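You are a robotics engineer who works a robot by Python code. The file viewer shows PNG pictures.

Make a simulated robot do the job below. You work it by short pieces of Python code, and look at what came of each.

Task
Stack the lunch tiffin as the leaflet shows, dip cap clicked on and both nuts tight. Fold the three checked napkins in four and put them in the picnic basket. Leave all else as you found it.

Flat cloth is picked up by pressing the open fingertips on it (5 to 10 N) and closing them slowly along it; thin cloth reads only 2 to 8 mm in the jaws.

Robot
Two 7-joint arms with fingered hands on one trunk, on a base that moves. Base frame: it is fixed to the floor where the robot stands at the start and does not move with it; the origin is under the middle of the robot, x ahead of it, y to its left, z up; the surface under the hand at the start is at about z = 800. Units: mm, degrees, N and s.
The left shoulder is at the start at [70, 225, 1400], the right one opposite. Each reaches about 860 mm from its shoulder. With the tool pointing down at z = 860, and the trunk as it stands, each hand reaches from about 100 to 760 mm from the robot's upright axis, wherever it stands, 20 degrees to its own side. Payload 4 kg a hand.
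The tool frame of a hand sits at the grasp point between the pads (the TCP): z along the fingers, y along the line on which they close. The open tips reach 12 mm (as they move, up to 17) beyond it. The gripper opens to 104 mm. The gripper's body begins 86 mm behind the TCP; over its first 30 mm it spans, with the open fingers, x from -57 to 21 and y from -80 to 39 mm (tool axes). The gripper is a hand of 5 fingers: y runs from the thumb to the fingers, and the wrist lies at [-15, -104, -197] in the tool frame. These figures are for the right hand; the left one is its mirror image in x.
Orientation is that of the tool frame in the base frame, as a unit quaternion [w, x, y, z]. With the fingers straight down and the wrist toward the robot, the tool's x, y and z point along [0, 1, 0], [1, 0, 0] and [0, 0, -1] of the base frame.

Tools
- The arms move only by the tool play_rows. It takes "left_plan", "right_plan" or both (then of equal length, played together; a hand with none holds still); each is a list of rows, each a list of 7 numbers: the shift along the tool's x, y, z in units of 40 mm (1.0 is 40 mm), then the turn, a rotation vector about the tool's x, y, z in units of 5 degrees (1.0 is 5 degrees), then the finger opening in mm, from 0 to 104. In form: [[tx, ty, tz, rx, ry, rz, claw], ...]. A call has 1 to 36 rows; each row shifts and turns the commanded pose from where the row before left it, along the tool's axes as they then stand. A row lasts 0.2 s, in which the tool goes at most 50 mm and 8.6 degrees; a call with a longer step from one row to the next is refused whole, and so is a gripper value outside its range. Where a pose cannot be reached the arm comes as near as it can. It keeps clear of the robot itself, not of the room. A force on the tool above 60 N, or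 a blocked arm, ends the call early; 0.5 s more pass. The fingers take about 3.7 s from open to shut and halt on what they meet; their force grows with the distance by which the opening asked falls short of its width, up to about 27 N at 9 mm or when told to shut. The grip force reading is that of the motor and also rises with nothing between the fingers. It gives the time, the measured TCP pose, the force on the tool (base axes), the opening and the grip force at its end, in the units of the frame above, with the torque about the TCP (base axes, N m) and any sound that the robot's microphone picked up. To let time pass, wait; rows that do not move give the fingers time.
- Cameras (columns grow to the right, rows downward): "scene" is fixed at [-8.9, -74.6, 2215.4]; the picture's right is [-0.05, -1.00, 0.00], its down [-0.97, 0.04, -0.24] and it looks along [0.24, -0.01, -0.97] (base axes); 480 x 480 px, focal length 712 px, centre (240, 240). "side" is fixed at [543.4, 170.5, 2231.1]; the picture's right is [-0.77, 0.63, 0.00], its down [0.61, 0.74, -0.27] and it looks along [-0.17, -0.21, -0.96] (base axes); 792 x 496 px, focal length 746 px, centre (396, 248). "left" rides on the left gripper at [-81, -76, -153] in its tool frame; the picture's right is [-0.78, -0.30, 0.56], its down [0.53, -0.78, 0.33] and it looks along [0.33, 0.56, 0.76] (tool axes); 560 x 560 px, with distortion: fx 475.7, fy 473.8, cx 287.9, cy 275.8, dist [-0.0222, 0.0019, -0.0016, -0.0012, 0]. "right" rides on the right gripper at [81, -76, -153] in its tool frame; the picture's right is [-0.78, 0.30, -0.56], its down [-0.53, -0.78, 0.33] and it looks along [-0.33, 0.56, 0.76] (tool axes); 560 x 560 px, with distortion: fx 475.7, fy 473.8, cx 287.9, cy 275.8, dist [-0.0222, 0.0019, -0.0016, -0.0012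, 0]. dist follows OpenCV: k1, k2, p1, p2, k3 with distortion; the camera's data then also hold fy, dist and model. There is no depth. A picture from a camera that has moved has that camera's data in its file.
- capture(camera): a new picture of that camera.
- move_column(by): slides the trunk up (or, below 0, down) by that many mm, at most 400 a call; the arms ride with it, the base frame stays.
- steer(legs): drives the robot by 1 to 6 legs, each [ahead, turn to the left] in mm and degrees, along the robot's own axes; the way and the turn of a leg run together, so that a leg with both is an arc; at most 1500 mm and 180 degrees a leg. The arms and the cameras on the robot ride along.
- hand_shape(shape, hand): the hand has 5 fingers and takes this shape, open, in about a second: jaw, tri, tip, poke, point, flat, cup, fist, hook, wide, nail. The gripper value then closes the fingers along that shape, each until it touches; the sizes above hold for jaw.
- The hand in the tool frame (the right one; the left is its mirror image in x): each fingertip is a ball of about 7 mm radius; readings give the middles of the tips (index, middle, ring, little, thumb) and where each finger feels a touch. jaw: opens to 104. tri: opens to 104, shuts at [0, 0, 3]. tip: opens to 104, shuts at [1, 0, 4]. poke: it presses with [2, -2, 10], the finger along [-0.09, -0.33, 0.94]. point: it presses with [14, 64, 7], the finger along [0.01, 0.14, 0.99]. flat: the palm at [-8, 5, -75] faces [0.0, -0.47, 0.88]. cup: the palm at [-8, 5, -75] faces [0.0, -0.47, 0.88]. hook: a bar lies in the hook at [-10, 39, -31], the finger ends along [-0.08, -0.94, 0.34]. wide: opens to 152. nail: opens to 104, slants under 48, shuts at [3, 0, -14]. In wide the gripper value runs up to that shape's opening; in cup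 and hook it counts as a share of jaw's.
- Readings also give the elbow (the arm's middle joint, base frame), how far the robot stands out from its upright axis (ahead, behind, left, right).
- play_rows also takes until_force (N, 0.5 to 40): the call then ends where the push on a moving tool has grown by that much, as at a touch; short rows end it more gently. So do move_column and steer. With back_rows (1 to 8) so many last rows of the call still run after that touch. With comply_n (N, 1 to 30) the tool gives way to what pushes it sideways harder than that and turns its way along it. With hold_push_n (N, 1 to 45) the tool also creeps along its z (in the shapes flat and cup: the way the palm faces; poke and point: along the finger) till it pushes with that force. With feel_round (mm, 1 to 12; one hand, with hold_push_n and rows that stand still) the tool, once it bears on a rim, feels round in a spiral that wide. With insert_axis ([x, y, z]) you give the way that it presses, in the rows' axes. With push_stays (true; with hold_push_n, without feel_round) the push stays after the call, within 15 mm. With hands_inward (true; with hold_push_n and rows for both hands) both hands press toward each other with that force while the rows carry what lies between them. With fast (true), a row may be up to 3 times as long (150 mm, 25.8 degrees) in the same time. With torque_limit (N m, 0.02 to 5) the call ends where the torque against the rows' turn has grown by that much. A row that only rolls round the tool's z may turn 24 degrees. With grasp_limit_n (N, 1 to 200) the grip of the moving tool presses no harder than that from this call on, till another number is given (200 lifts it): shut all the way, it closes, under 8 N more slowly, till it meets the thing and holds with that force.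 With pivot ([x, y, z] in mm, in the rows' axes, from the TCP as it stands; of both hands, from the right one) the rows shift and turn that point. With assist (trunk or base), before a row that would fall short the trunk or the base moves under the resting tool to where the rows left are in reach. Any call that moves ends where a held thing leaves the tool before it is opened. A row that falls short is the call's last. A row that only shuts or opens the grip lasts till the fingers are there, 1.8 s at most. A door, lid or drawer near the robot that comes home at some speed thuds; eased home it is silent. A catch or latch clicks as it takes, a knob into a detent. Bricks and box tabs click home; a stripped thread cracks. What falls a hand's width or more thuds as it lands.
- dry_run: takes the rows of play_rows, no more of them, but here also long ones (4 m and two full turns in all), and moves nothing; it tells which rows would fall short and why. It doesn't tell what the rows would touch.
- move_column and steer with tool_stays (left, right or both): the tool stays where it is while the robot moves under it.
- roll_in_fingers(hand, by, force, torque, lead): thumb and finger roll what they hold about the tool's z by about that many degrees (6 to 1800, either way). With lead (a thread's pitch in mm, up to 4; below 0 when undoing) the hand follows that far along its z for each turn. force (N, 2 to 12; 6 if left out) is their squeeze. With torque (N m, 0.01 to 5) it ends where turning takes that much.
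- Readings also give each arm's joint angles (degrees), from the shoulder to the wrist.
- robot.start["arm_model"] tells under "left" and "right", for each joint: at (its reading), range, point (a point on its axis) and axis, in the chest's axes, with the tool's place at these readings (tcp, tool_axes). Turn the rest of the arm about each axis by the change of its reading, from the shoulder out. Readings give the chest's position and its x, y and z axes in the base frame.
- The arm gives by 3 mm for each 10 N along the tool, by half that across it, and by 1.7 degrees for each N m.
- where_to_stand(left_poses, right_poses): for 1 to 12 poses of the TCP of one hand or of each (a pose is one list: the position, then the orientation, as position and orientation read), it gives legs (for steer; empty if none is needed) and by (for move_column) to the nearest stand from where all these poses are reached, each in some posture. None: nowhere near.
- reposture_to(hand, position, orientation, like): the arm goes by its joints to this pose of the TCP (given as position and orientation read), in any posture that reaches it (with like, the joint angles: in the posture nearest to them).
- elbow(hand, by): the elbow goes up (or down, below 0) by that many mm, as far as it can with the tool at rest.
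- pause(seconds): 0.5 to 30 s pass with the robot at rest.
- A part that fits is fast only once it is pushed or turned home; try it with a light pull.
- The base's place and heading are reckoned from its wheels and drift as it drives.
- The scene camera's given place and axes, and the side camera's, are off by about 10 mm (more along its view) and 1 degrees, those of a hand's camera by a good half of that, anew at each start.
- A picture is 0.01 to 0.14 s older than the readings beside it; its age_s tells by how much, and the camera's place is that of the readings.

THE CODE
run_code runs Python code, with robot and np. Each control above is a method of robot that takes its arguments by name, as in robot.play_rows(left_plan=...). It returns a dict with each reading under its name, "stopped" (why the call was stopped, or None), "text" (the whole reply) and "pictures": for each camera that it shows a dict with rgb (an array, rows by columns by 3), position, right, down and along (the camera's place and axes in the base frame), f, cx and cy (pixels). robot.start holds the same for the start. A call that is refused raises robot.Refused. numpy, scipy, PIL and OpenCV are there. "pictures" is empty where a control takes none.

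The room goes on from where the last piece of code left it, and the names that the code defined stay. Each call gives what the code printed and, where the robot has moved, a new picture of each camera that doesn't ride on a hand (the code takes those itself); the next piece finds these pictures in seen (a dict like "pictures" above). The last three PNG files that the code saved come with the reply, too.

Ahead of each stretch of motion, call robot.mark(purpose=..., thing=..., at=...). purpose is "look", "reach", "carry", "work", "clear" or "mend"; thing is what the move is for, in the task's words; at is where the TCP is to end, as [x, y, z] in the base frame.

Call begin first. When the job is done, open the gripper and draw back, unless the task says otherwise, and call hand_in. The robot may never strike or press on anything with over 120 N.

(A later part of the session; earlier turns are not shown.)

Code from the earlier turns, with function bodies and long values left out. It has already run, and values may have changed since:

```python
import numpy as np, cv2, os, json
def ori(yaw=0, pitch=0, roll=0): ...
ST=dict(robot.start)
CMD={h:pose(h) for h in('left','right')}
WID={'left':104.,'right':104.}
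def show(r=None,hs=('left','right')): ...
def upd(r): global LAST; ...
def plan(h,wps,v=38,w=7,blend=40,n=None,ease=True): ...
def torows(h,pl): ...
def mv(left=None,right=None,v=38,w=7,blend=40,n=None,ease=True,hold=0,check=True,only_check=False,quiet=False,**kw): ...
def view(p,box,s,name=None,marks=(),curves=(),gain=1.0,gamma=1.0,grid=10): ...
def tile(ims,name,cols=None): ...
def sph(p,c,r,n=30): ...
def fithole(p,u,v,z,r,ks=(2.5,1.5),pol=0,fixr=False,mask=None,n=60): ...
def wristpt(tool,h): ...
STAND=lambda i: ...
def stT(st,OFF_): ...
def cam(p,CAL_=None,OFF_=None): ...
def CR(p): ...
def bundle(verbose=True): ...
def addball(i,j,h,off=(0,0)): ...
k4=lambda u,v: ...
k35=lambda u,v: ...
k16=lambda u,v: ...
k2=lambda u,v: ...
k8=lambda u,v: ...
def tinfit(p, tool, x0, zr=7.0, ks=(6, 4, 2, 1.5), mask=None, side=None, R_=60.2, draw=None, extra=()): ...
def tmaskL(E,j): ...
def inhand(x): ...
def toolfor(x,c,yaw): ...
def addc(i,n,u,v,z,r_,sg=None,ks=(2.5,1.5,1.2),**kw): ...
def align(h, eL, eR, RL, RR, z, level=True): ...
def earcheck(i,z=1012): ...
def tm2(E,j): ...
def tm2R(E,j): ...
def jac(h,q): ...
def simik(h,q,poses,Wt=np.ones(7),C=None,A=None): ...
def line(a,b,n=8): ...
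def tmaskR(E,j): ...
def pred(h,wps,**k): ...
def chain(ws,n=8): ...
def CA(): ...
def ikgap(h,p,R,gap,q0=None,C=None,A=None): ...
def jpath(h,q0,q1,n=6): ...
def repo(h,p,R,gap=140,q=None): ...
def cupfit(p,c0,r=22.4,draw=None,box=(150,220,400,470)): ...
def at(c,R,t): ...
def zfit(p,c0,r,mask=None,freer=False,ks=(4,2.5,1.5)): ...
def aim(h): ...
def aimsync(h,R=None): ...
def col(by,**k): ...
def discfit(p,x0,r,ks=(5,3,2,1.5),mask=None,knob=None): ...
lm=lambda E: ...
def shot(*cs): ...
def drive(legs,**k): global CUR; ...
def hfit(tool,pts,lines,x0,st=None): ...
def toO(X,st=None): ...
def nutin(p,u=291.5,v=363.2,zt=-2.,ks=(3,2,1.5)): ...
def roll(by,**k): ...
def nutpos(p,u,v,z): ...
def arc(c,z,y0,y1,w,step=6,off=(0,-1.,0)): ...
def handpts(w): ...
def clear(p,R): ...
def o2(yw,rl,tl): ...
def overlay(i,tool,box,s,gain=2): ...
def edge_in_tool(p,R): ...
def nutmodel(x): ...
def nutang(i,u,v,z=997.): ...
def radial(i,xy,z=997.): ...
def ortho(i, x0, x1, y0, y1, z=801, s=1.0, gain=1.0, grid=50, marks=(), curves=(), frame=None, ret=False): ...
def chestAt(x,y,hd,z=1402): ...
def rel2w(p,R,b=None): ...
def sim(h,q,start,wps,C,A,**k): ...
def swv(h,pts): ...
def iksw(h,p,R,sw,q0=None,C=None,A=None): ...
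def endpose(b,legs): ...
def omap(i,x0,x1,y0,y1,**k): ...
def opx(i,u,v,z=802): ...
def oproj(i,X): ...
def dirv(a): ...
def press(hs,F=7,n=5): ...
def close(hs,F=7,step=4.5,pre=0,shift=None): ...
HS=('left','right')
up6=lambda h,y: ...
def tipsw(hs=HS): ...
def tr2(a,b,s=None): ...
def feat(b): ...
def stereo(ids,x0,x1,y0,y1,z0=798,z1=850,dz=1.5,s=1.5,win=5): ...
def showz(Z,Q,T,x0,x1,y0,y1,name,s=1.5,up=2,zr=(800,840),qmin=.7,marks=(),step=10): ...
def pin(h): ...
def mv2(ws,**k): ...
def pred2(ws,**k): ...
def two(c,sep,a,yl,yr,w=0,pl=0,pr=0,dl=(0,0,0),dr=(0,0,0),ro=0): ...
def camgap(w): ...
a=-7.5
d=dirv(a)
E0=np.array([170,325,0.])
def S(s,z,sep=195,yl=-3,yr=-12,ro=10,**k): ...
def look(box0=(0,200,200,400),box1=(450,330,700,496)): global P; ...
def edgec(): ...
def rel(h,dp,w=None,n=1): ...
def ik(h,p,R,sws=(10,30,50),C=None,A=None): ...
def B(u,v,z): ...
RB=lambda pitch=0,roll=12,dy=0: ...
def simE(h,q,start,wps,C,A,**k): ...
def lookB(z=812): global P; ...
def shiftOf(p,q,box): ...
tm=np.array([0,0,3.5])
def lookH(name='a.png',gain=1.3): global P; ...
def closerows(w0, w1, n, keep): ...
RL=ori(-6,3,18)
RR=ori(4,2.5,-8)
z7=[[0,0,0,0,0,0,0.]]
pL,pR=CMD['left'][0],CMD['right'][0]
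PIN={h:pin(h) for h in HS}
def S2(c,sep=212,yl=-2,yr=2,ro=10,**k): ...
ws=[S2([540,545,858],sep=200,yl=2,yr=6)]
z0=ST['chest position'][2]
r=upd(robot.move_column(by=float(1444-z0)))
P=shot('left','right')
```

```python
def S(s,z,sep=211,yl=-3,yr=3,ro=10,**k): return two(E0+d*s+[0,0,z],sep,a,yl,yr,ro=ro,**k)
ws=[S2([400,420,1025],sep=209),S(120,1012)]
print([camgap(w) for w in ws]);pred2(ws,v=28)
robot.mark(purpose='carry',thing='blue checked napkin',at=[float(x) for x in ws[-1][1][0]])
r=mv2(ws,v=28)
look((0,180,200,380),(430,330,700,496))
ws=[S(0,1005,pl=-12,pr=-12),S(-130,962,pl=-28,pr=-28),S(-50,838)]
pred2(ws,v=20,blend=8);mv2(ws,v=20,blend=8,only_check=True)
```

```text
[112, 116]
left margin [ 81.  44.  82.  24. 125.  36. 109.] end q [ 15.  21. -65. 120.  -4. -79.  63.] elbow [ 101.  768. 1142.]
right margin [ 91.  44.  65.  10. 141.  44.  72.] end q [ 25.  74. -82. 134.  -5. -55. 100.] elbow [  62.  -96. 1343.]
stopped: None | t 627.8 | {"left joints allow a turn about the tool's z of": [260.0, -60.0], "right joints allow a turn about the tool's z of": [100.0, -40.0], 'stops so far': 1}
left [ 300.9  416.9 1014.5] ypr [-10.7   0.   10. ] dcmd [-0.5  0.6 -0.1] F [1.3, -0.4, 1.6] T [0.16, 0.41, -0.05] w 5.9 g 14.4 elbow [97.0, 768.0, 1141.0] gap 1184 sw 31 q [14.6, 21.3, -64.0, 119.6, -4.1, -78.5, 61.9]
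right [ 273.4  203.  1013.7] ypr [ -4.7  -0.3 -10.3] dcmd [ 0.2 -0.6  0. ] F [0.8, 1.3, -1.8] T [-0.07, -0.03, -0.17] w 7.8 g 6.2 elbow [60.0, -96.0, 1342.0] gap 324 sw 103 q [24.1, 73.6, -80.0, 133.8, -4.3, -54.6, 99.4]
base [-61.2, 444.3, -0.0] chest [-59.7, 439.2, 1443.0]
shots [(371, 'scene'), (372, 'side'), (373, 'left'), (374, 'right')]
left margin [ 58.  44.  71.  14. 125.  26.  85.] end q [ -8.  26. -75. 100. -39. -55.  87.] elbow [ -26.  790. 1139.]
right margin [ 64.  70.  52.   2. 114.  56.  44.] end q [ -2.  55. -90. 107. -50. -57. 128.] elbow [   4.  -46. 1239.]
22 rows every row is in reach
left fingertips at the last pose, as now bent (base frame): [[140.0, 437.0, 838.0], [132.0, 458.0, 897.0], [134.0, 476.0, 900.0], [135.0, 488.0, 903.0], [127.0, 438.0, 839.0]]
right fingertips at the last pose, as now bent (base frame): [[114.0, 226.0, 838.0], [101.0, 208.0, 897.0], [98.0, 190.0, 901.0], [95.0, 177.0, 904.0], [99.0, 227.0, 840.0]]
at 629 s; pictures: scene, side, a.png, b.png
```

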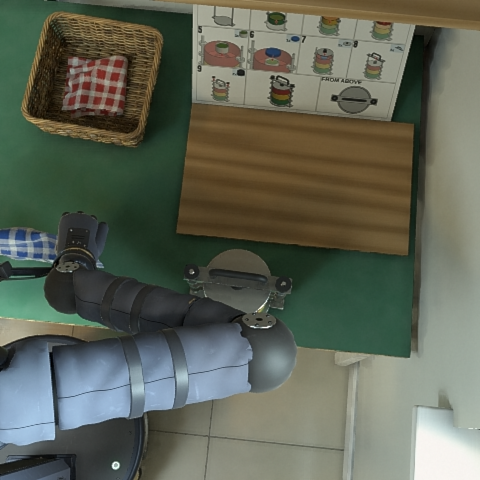

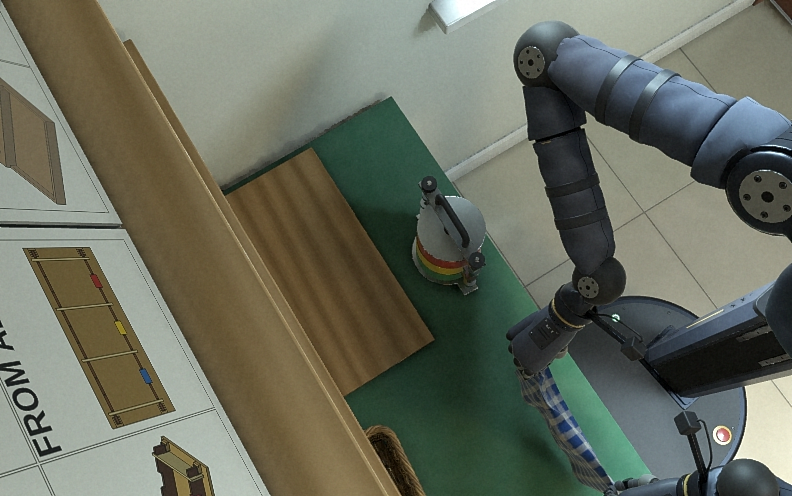

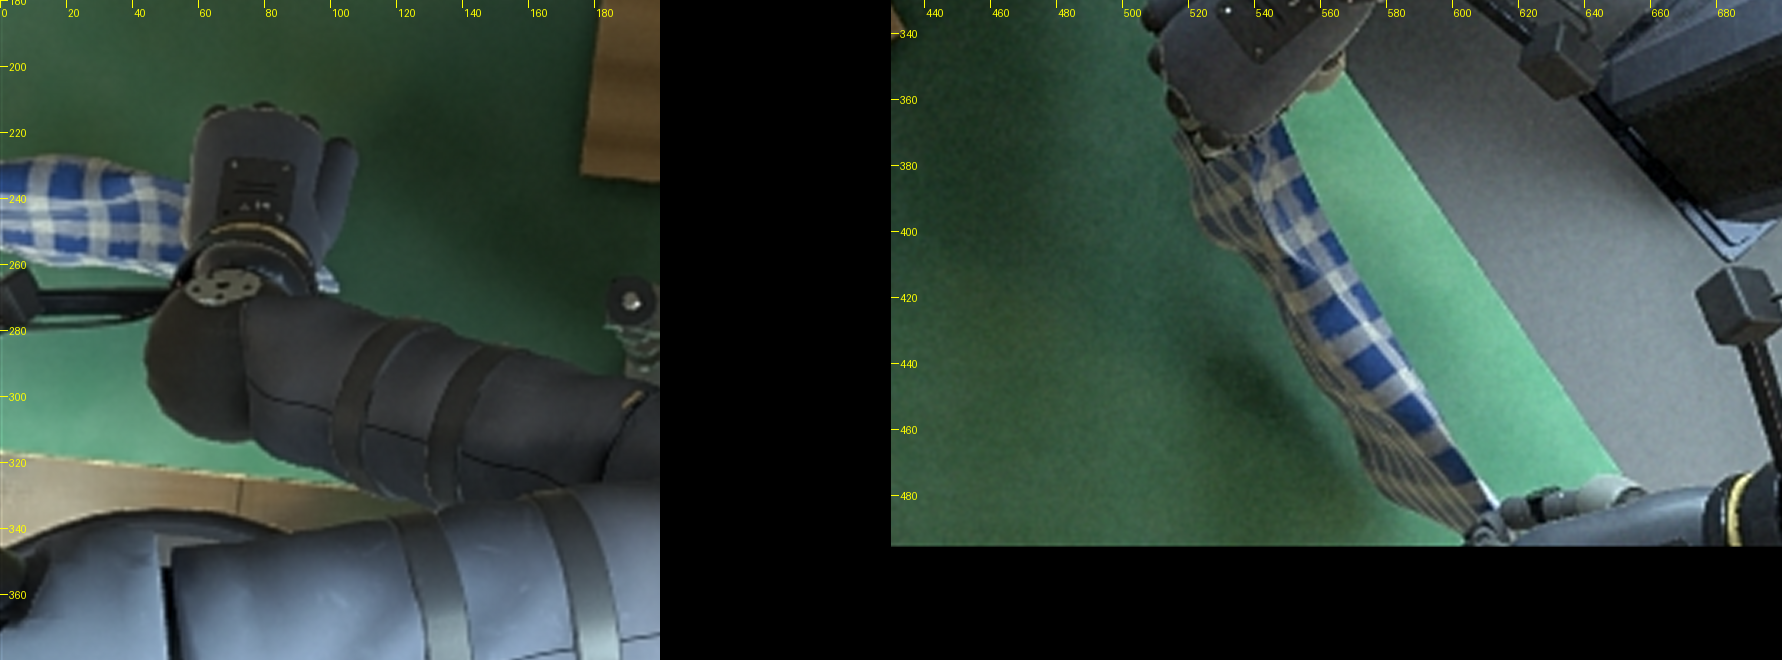

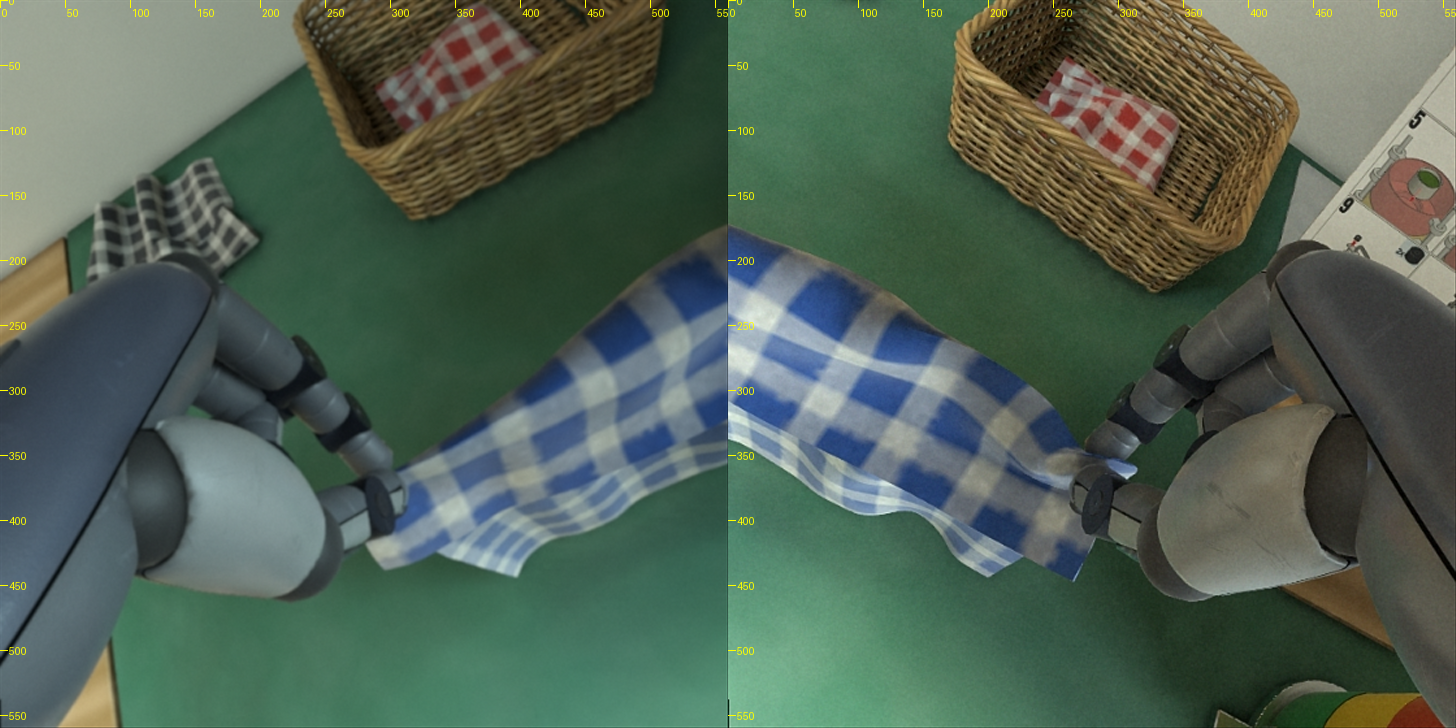

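```python
ws=[S(10,996,pl=-10,pr=-10),S(-140,950,pl=-28,pr=-28),S(-52,842)]
pred2(ws,v=20,blend=8)
robot.mark(purpose='carry',thing='blue checked napkin',at=[float(x) for x in ws[-1][1][0]])
r=mv2(ws,v=20,blend=8)
look()
```

```text
left margin [ 58.  44.  71.  15. 125.  28.  85.] end q [ -8.  26. -76. 101. -39. -56.  87.] elbow [ -27.  792. 1140.]
right margin [ 64.  71.  52.   4. 114.  57.  44.] end q [ -2.  56. -90. 108. -50. -57. 128.] elbow [   4.  -47. 1241.]
stopped: None | t 633.7 | {"left joints allow a turn about the tool's z of": [240.0, -80.0], "right joints allow a turn about the tool's z of": [180.0, -120.0], 'stops so far': 1}
left [129.4 439.8 844.8] ypr [-10.7  -0.1  10.2] dcmd [-1.4  1.   0.2] F [-2.3, 0.0, 2.6] T [-0.03, -0.11, -0.07] w 5.7 g 14.4 elbow [-25.0, 794.0, 1141.0] gap 1194 sw -3 q [-7.4, 26.5, -76.1, 101.4, -38.2, -55.5, 87.0]
right [102.4 226.1 844.5] ypr [ -4.3  -0.2 -10.2] dcmd [-0.2  0.1  0.8] F [-0.6, 0.5, -2.5] T [0.0, -0.15, -0.05] w 6.7 g 6.0 elbow [6.0, -48.0, 1242.0] gap 364 sw -153 q [-1.4, 56.0, -90.9, 108.2, -49.3, -57.3, 127.9]
base [-61.2, 444.3, -0.0] chest [-60.2, 439.1, 1443.0]
shots [(375, 'scene'), (376, 'side'), (377, 'left'), (378, 'right')]
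at 634 s; pictures: scene, side, a.png, b.png
```

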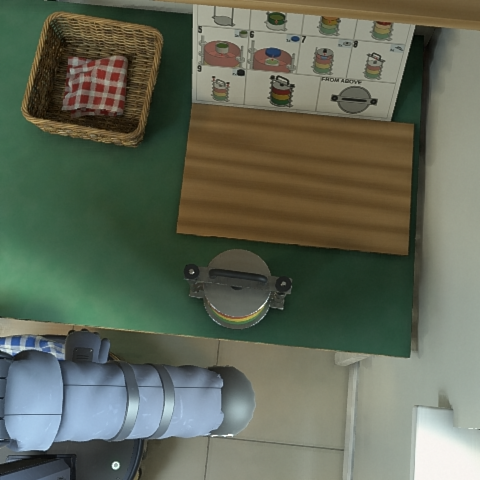

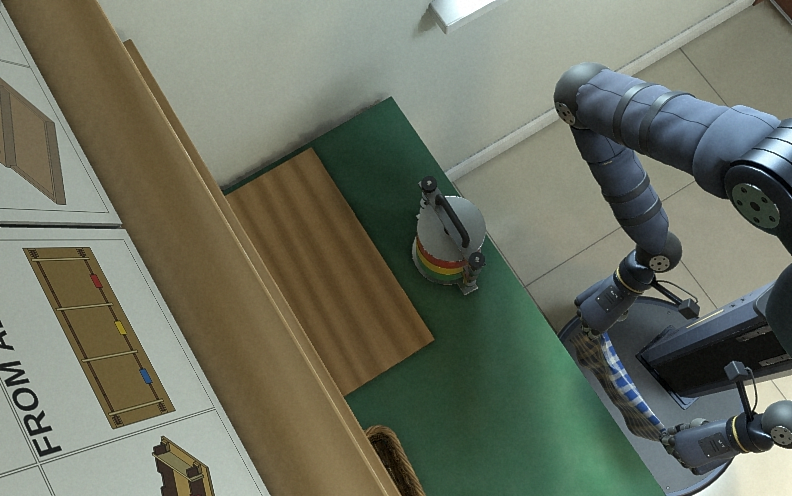

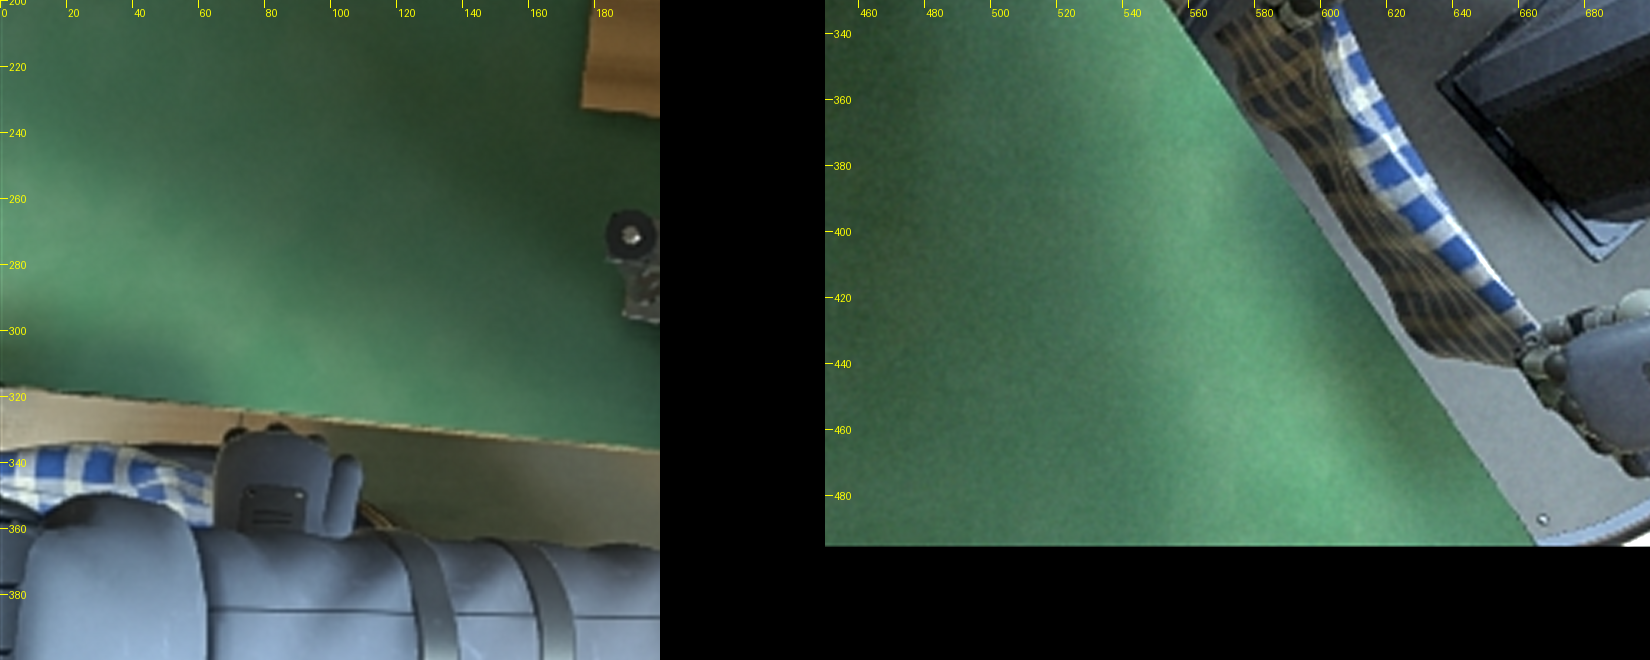

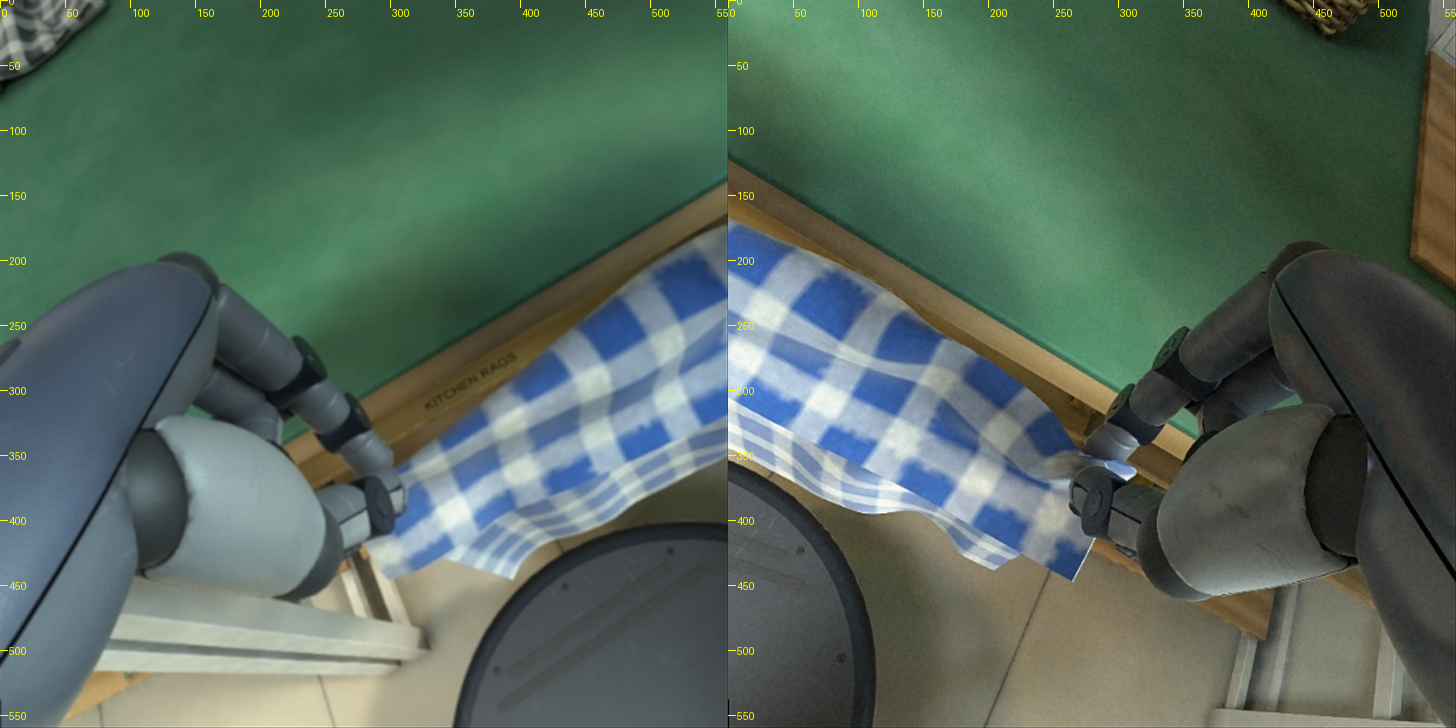

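```python
def clearT(q,start,wps,C=None,A=None,**k):
    if C is None: C,A=CA()
    sv=CMD['right'];CMD['right']=start
    try: pl=plan('right',wps,**k);o=simik('right',q,pl,C=C,A=A)
    finally: CMD['right']=sv
    m=[]
    for (p_,R_,_),x in zip(pl,o):
        W_=p_+R_@[-15,-104,-197];E_=np.array(x[1]);t=np.linspace(0,1,15)[:,None];S_=W_*(1-t)+E_*t
        m.append(min(np.linalg.norm(S_-np.array(z_),axis=1).min() for z_ in((219,23,1015),(208,-40,1020),(203,-100,1020))))
    print('tiffin clearance',round(min(m)-55-12))
ws=[S(-20,826),S(186,819)]
pred2(ws,v=14);clearT(ST['right_joint angles'],CMD['right'],[w[1] for w in ws],v=14)
robot.mark(purpose='work',thing='blue checked napkin',at=[float(x) for x in ws[-1][1][0]])
r=mv2(ws,v=14,blend=15)
look((0,180,200,380),(430,330,700,496))
tile([omap(p,130,400,170,490,z=803,s=2.2,grid=20,curves=edgec()) for p in P],'c.png',2)
```

```text
left margin [ 59.  36.  71.  44. 126.  60.  85.] end q [ 20.  13. -71.  73.  -9. -43.  73.] elbow [ 127.  719. 1139.]
right margin [ 65.  73.  56.  37. 115.  58.  44.] end q [ 25.  50. -87.  88. -18. -34. 112.] elbow [ 109.  -24. 1236.]
tiffin clearance 37
stopped: stopped in row 14 (left hand): the held thing left the tool; the commanded pose is now the measured one | t 636.8 | {"left joints allow a turn about the tool's z of": [180.0, -60.0], "right joints allow a turn about the tool's z of": [190.0, -40.0], 'stops so far': 1, 'stopped in row 14 (left hand)': 'the held thing left the tool; the commanded pose is now the measured one'}
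left [304.  416.8 823.4] ypr [-10.6  -0.3  10.2] dcmd [0. 0. 0.] F [-1.1, 0.5, -0.2] T [-0.15, -0.07, -0.25] w 0.0 g 6.3 elbow [86.0, 745.0, 1132.0] gap 1159 sw 34 q [12.8, 17.3, -71.9, 83.1, -15.8, -46.7, 76.8]
right [277.1 203.3 823.1] ypr [ -4.3  -0.4 -10.2] dcmd [0. 0. 0.] F [-1.4, 0.4, -1.6] T [-0.03, -0.22, -0.12] w 6.7 g 6.5 elbow [80.0, -35.0, 1239.0] gap 386 sw 106 q [18.5, 52.5, -87.4, 95.6, -26.6, -40.0, 117.4]
base [-61.2, 444.3, -0.0] chest [-58.9, 439.0, 1443.6]
shots [(379, 'scene'), (380, 'side'), (381, 'left'), (382, 'right')]
at 637 s; pictures: scene, side, a.png, b.png, c.png
```

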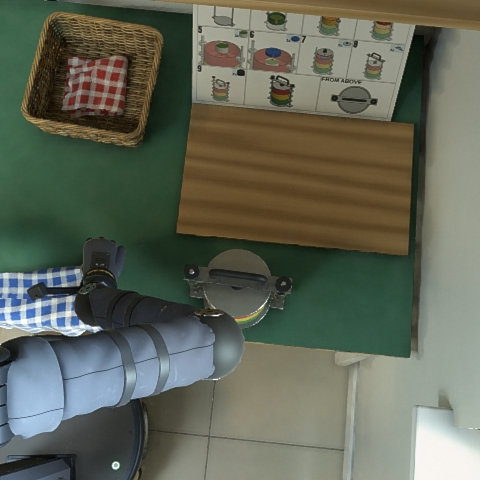

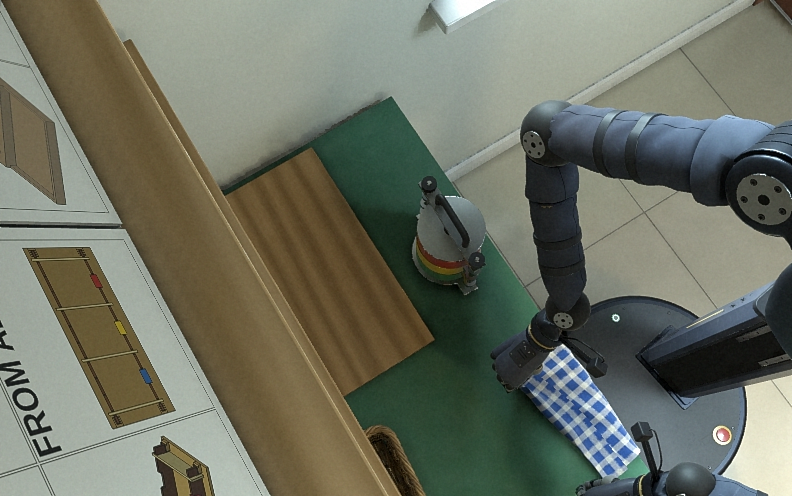

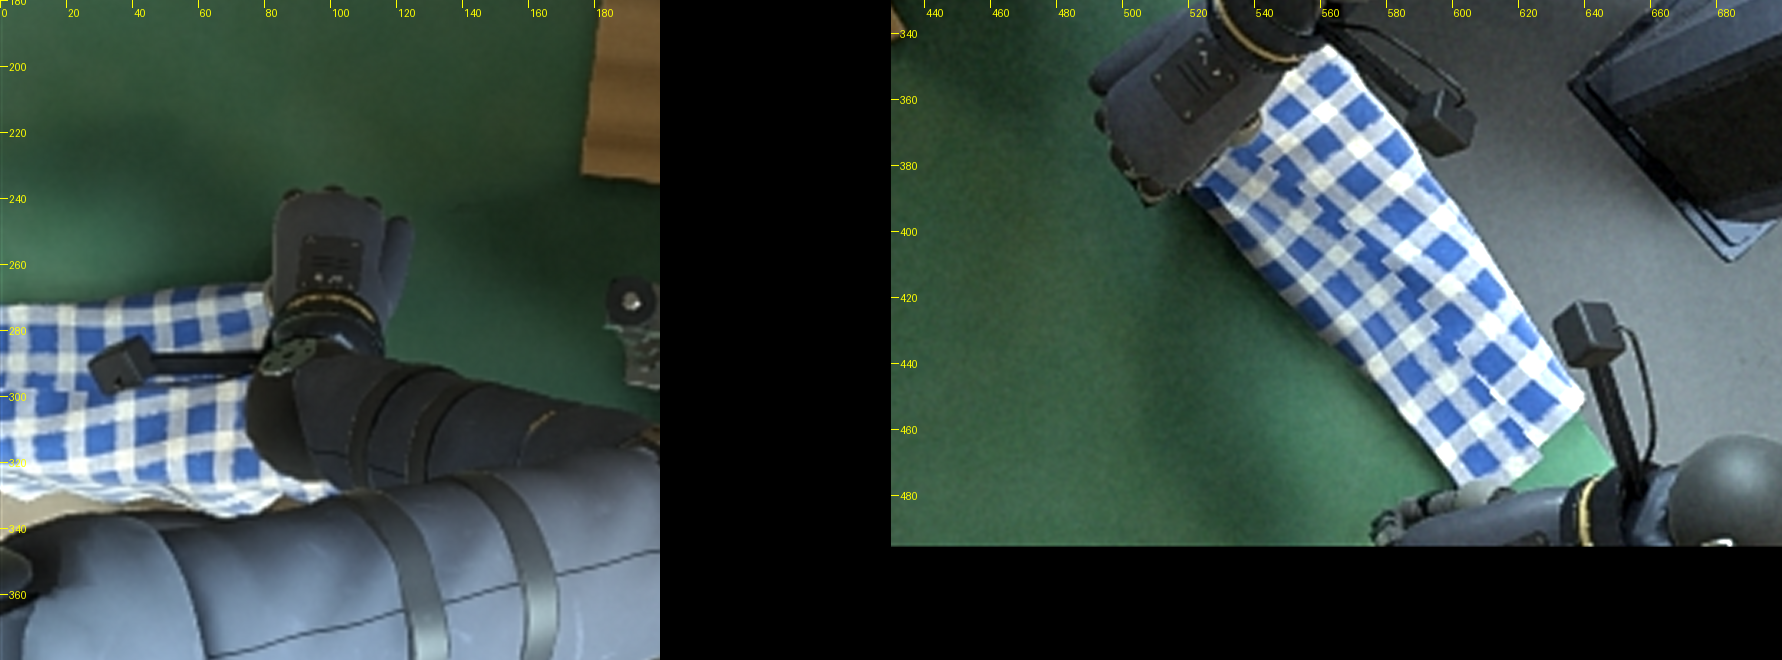

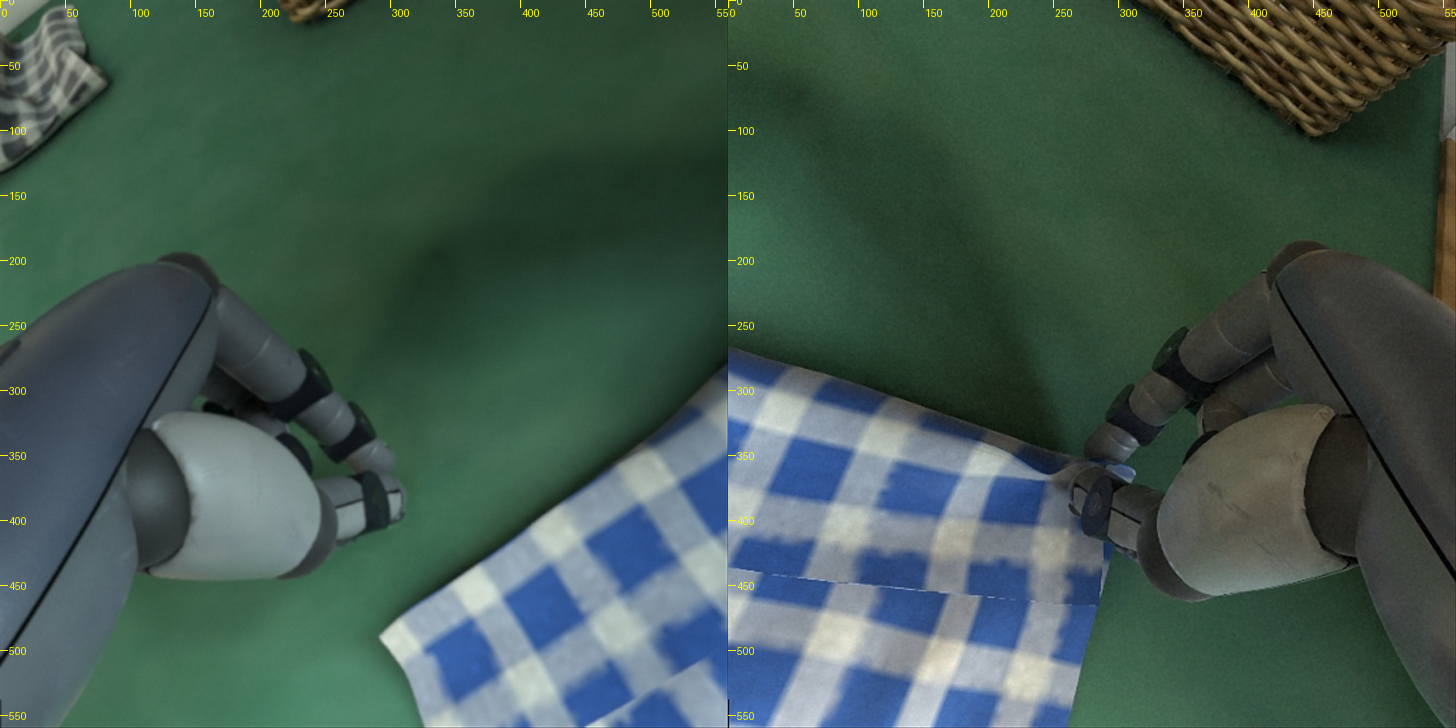

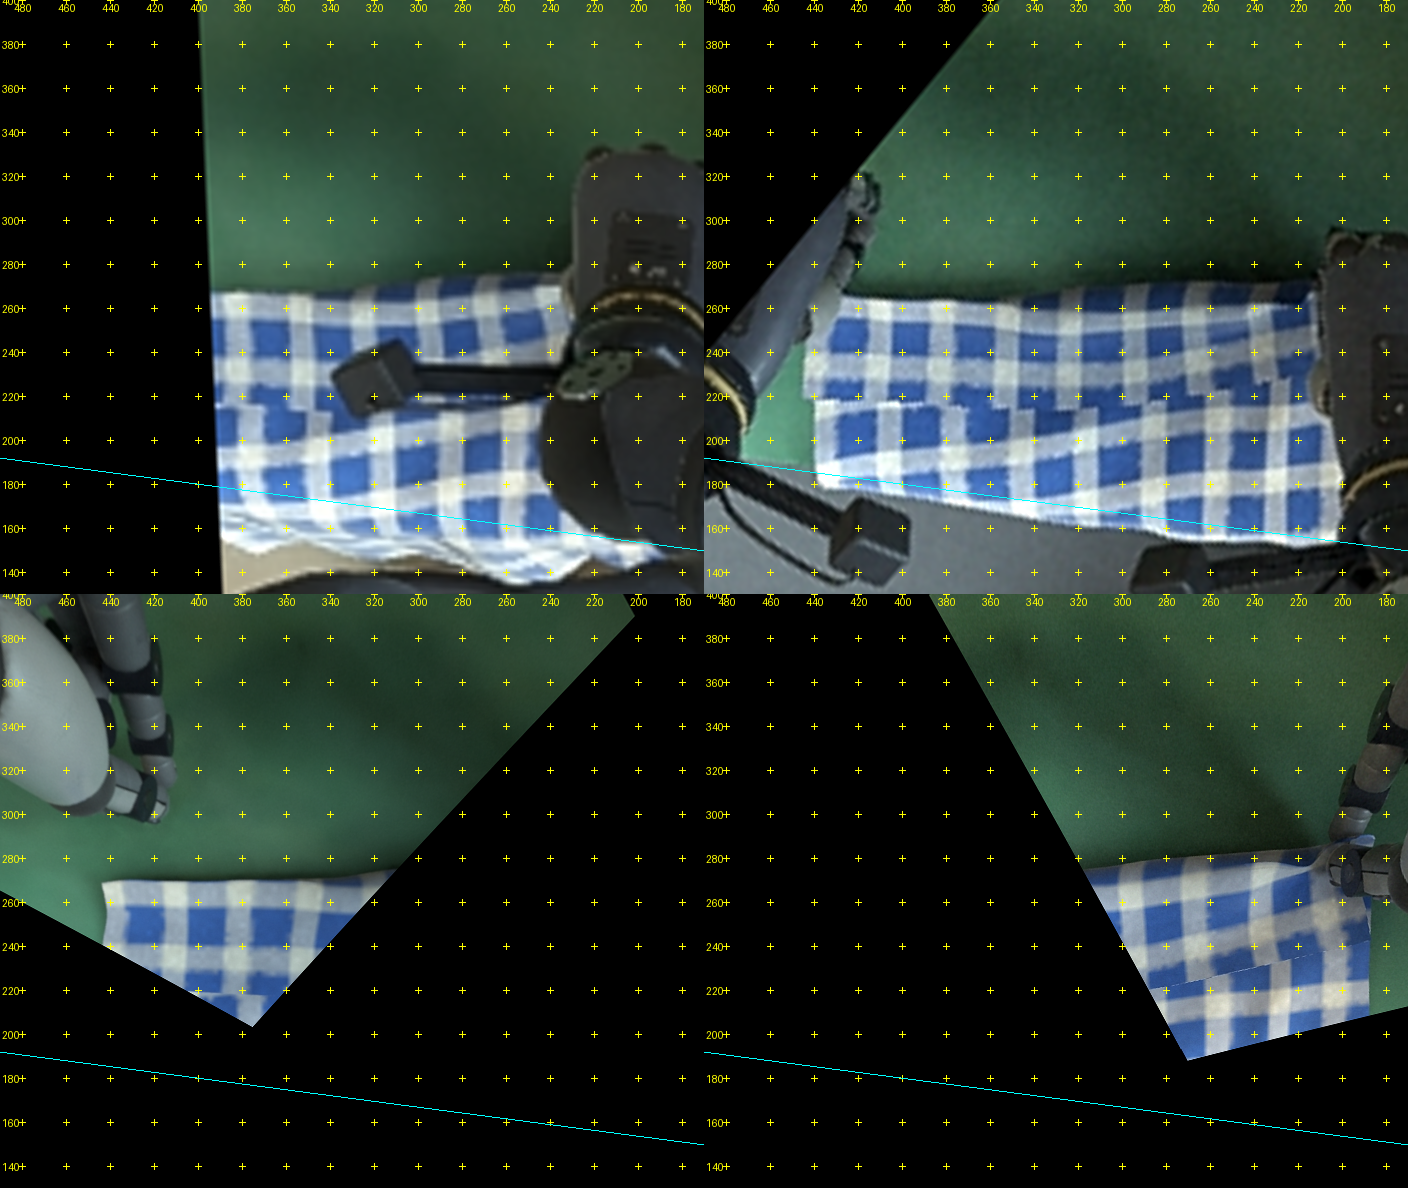

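```python
import inspect
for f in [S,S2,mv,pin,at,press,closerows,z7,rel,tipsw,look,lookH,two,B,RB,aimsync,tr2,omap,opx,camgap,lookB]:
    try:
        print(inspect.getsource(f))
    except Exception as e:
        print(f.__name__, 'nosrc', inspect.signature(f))
show()
```

```text
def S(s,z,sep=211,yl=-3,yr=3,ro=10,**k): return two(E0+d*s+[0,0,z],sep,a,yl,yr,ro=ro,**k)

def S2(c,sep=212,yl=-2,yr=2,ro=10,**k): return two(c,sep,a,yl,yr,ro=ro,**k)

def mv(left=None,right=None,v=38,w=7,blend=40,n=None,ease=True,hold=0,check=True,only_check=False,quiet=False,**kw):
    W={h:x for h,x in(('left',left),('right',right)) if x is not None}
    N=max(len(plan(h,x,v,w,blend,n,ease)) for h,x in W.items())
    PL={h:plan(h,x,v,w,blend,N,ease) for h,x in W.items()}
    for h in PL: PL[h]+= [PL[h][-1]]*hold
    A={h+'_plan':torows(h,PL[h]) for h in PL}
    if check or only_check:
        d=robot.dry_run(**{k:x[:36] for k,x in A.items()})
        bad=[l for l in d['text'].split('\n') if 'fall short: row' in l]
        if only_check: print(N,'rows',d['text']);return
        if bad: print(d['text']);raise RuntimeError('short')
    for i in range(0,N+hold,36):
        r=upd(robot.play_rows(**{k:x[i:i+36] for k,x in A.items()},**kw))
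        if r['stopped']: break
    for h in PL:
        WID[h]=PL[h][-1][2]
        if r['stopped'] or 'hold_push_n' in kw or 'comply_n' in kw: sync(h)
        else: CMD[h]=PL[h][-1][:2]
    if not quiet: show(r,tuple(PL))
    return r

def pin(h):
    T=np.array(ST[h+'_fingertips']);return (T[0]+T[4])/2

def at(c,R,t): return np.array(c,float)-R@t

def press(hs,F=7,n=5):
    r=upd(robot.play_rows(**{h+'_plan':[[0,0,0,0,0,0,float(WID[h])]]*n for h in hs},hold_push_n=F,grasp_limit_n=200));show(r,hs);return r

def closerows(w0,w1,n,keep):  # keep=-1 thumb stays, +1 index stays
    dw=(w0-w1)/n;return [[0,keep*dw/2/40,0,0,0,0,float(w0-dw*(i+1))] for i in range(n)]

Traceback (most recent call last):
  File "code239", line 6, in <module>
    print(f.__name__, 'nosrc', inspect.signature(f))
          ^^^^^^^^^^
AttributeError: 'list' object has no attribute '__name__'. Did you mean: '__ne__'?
at 637 s; pictures: none, as the robot has not moved
```

```python
print(z7)
show(ST)
```

```text
[[0, 0, 0, 0, 0, 0, 0.0]]
stopped: stopped in row 14 (left hand): the held thing left the tool; the commanded pose is now the measured one | t 636.8 | {}
left [304.  416.8 823.4] ypr [-10.6  -0.3  10.2] dcmd [0. 0. 0.] F [-1.1, 0.5, -0.2] T [-0.15, -0.07, -0.25] w 0.0 g 6.3 elbow [86.0, 745.0, 1132.0] gap 1159 sw 34 q [12.8, 17.3, -71.9, 83.1, -15.8, -46.7, 76.8]
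right [277.1 203.3 823.1] ypr [ -4.3  -0.4 -10.2] dcmd [0. 0. 0.] F [-1.4, 0.4, -1.6] T [-0.03, -0.22, -0.12] w 6.7 g 6.5 elbow [80.0, -35.0, 1239.0] gap 386 sw 106 q [18.5, 52.5, -87.4, 95.6, -26.6, -40.0, 117.4]
base [-61.2, 444.3, -0.0] chest [-58.9, 439.0, 1443.6]
at 637 s; pictures: none, as the robot has not moved
```

```python
look(box0=(0,200,220,420),box1=(450,290,700,496))
tipsw()
print([p['id'] for p in P])
tile([omap(p,130,350,150,480,z=803,s=2.5,grid=20,curves=edgec()) for p in P[:2]]+[omap(p,130,350,150,480,z=803,s=2.5,grid=20,curves=edgec()) for p in P[2:]],'c.png',cols=2)
```

```text
shots [(383, 'scene'), (384, 'side'), (385, 'left'), (386, 'right')]
left tips [[311.1, 413.8, 818.5], [299.0, 416.9, 820.0]] tool [[-0.7, 7.5, 5.1], [-0.2, -4.9, 3.5]] T tool [-0.05, -0.13, 0.26]
right tips [[284.9, 204.1, 819.5], [270.4, 205.0, 821.8]] tool [[0.7, 7.7, 3.7], [0.9, -6.8, 1.5]] T tool [-0.24, -0.01, 0.08]
[383, 384, 385, 386]
at 638 s; pictures: a.png, b.png, c.png
```

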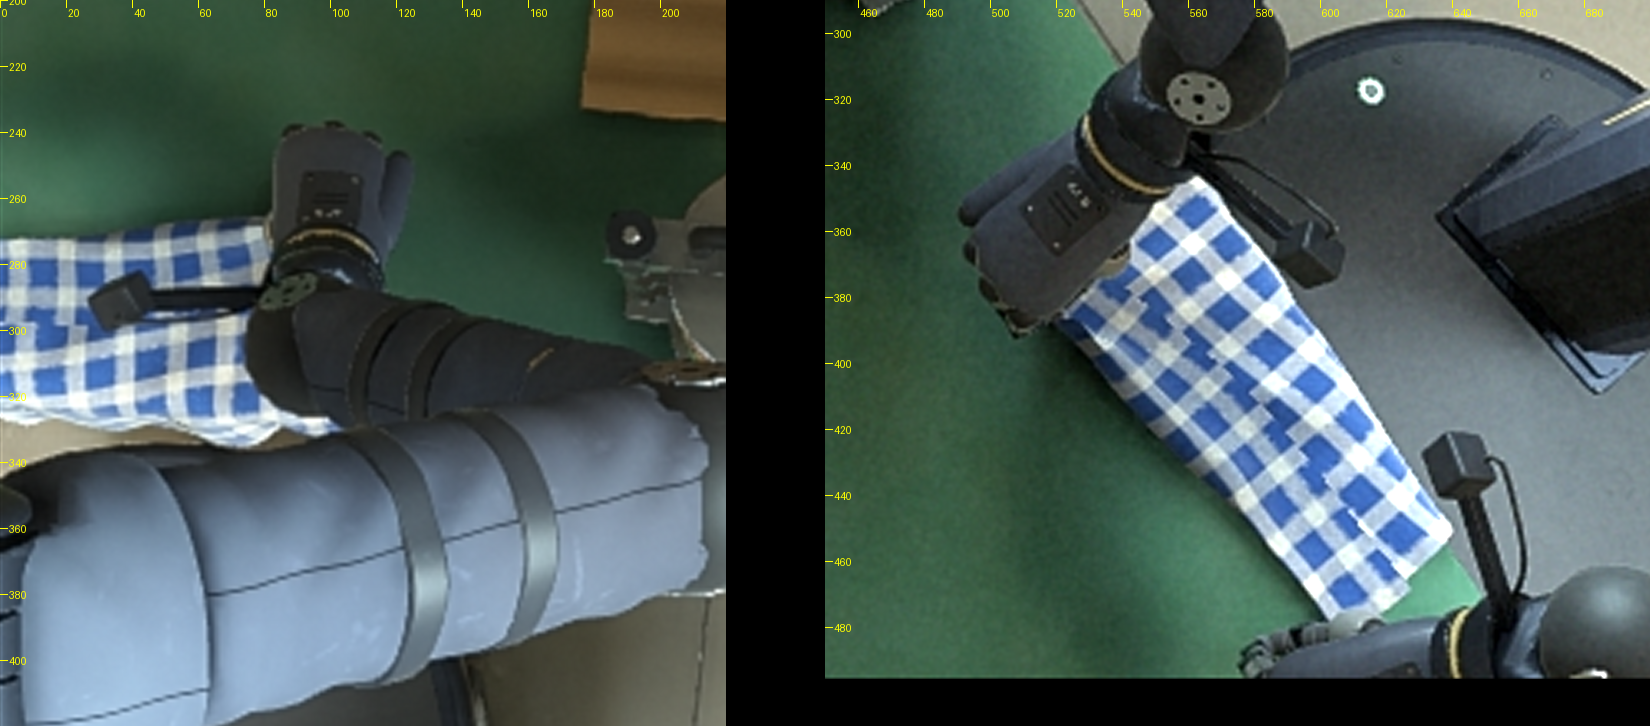

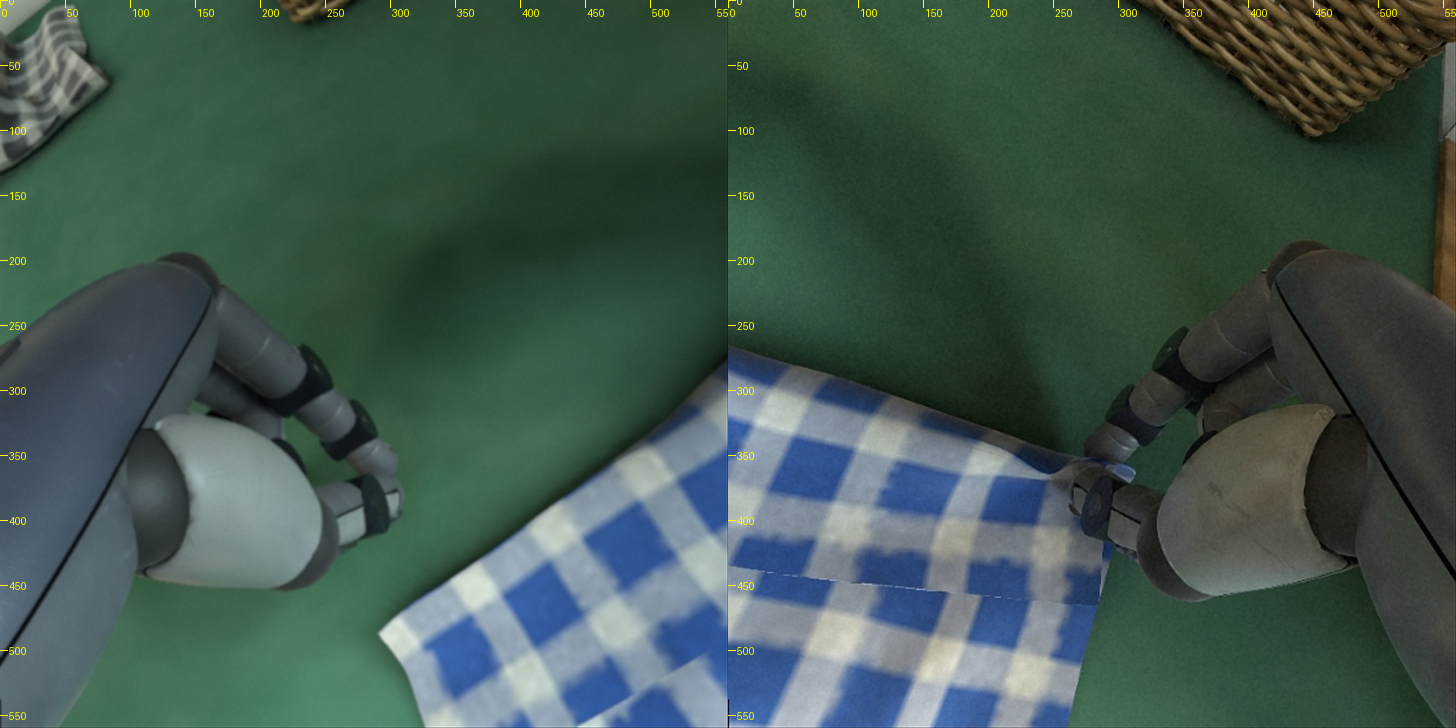

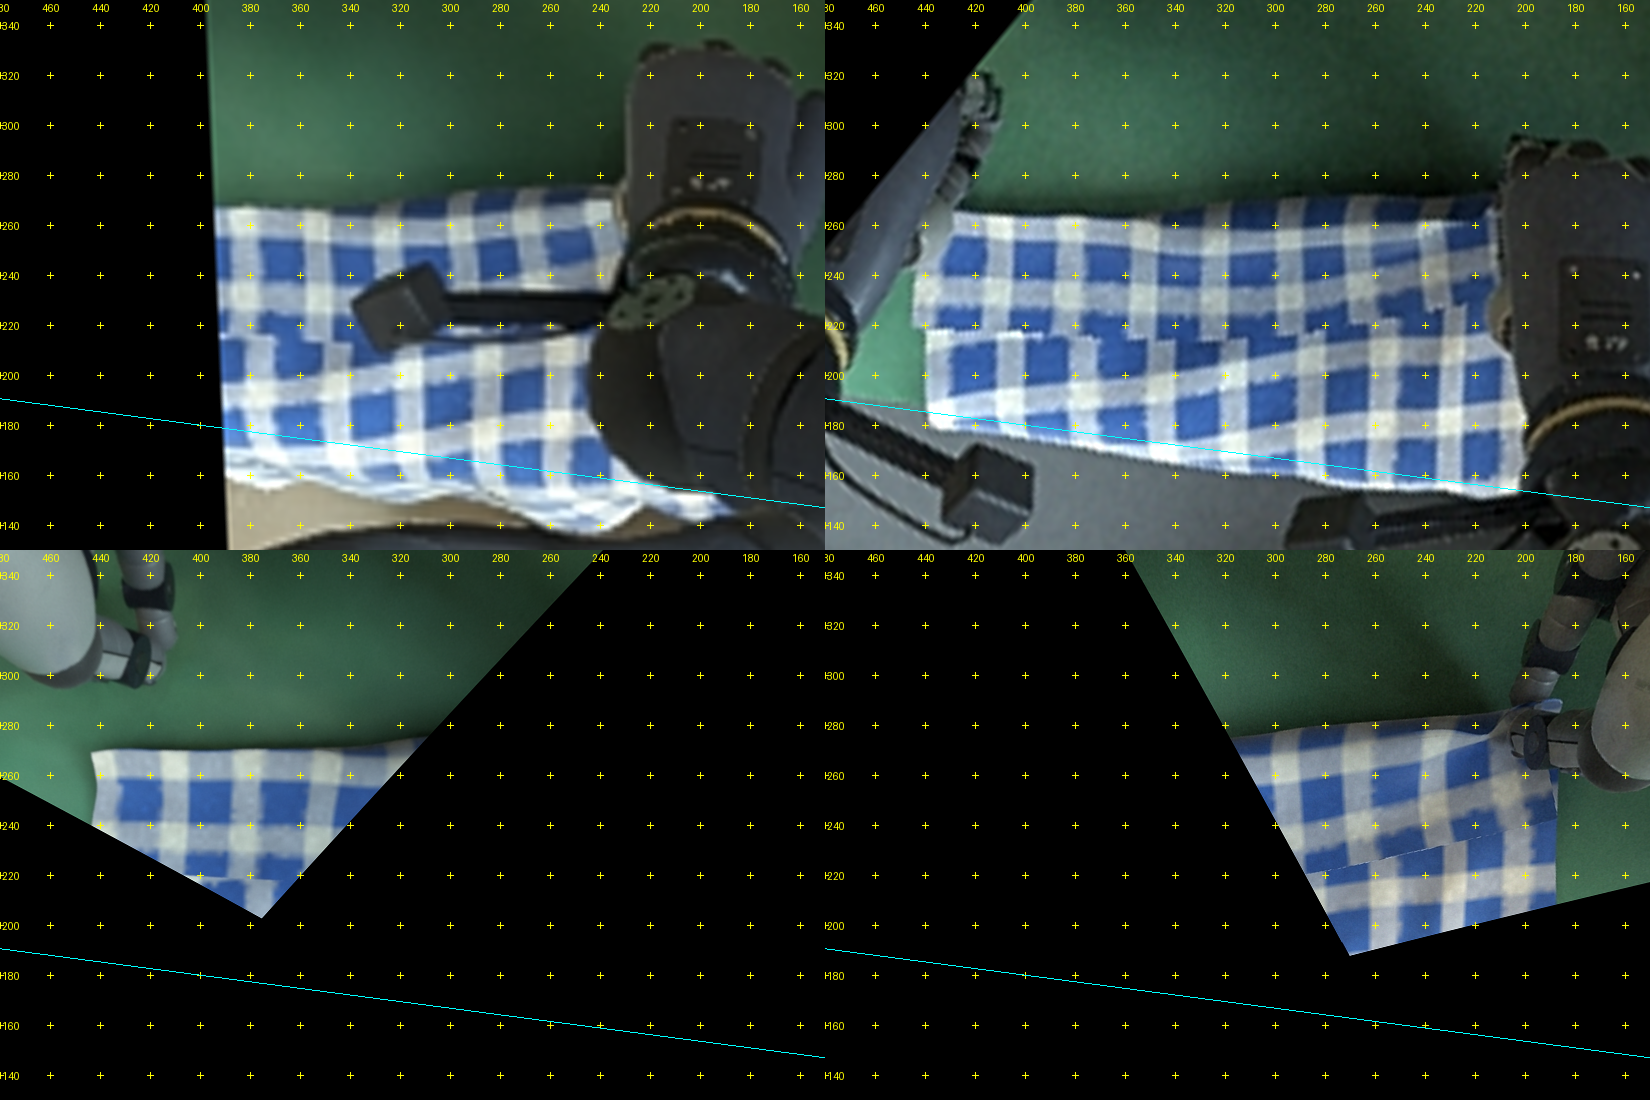

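```python
RL=ori(-4,3,10)
c=np.array([260.5,424,808.5])
pL=at(c,RL,tm)
robot.mark(purpose='mend',thing='blue checked napkin',at=pL.tolist())
r=mv(left=[(pL+[14,-2,22],RL,22),(pL+[0,0,12],RL,30),(pL+[0,0,4],RL,30)],v=14,blend=10,hold=2)
tipsw(('left',))
lookH()
```

```text
stopped: None | t 639.3 | {'left_mean force': [0.91, 0.09, 1.47], 'right_mean force': [-0.49, 0.91, -1.47], "left joints allow a turn about the tool's z of": [230.0, -60.0], 'stops so far': 1}
left [259.6 424.9 815.9] ypr [-4.  3. 10.] dcmd [-0.8  0.3 -0. ] F [1.1, 0.1, 1.7] T [0.2, 0.35, -0.15] w 33.1 g 0.1 elbow [32.0, 742.0, 1123.0] gap 1150 sw 19 q [2.8, 16.8, -69.1, 85.3, -32.5, -50.3, 87.9]
base [-61.2, 444.3, -0.0] chest [-59.8, 439.2, 1443.6]
left tips [[283.0, 422.9, 812.9], [236.7, 426.7, 812.6]] tool [[0.2, 23.3, 4.3], [0.8, -23.1, 2.0]] T tool [0.38, 0.17, 0.09]
shots [(387, 'left'), (388, 'right')]
at 639 s; pictures: scene, side, a.png
```

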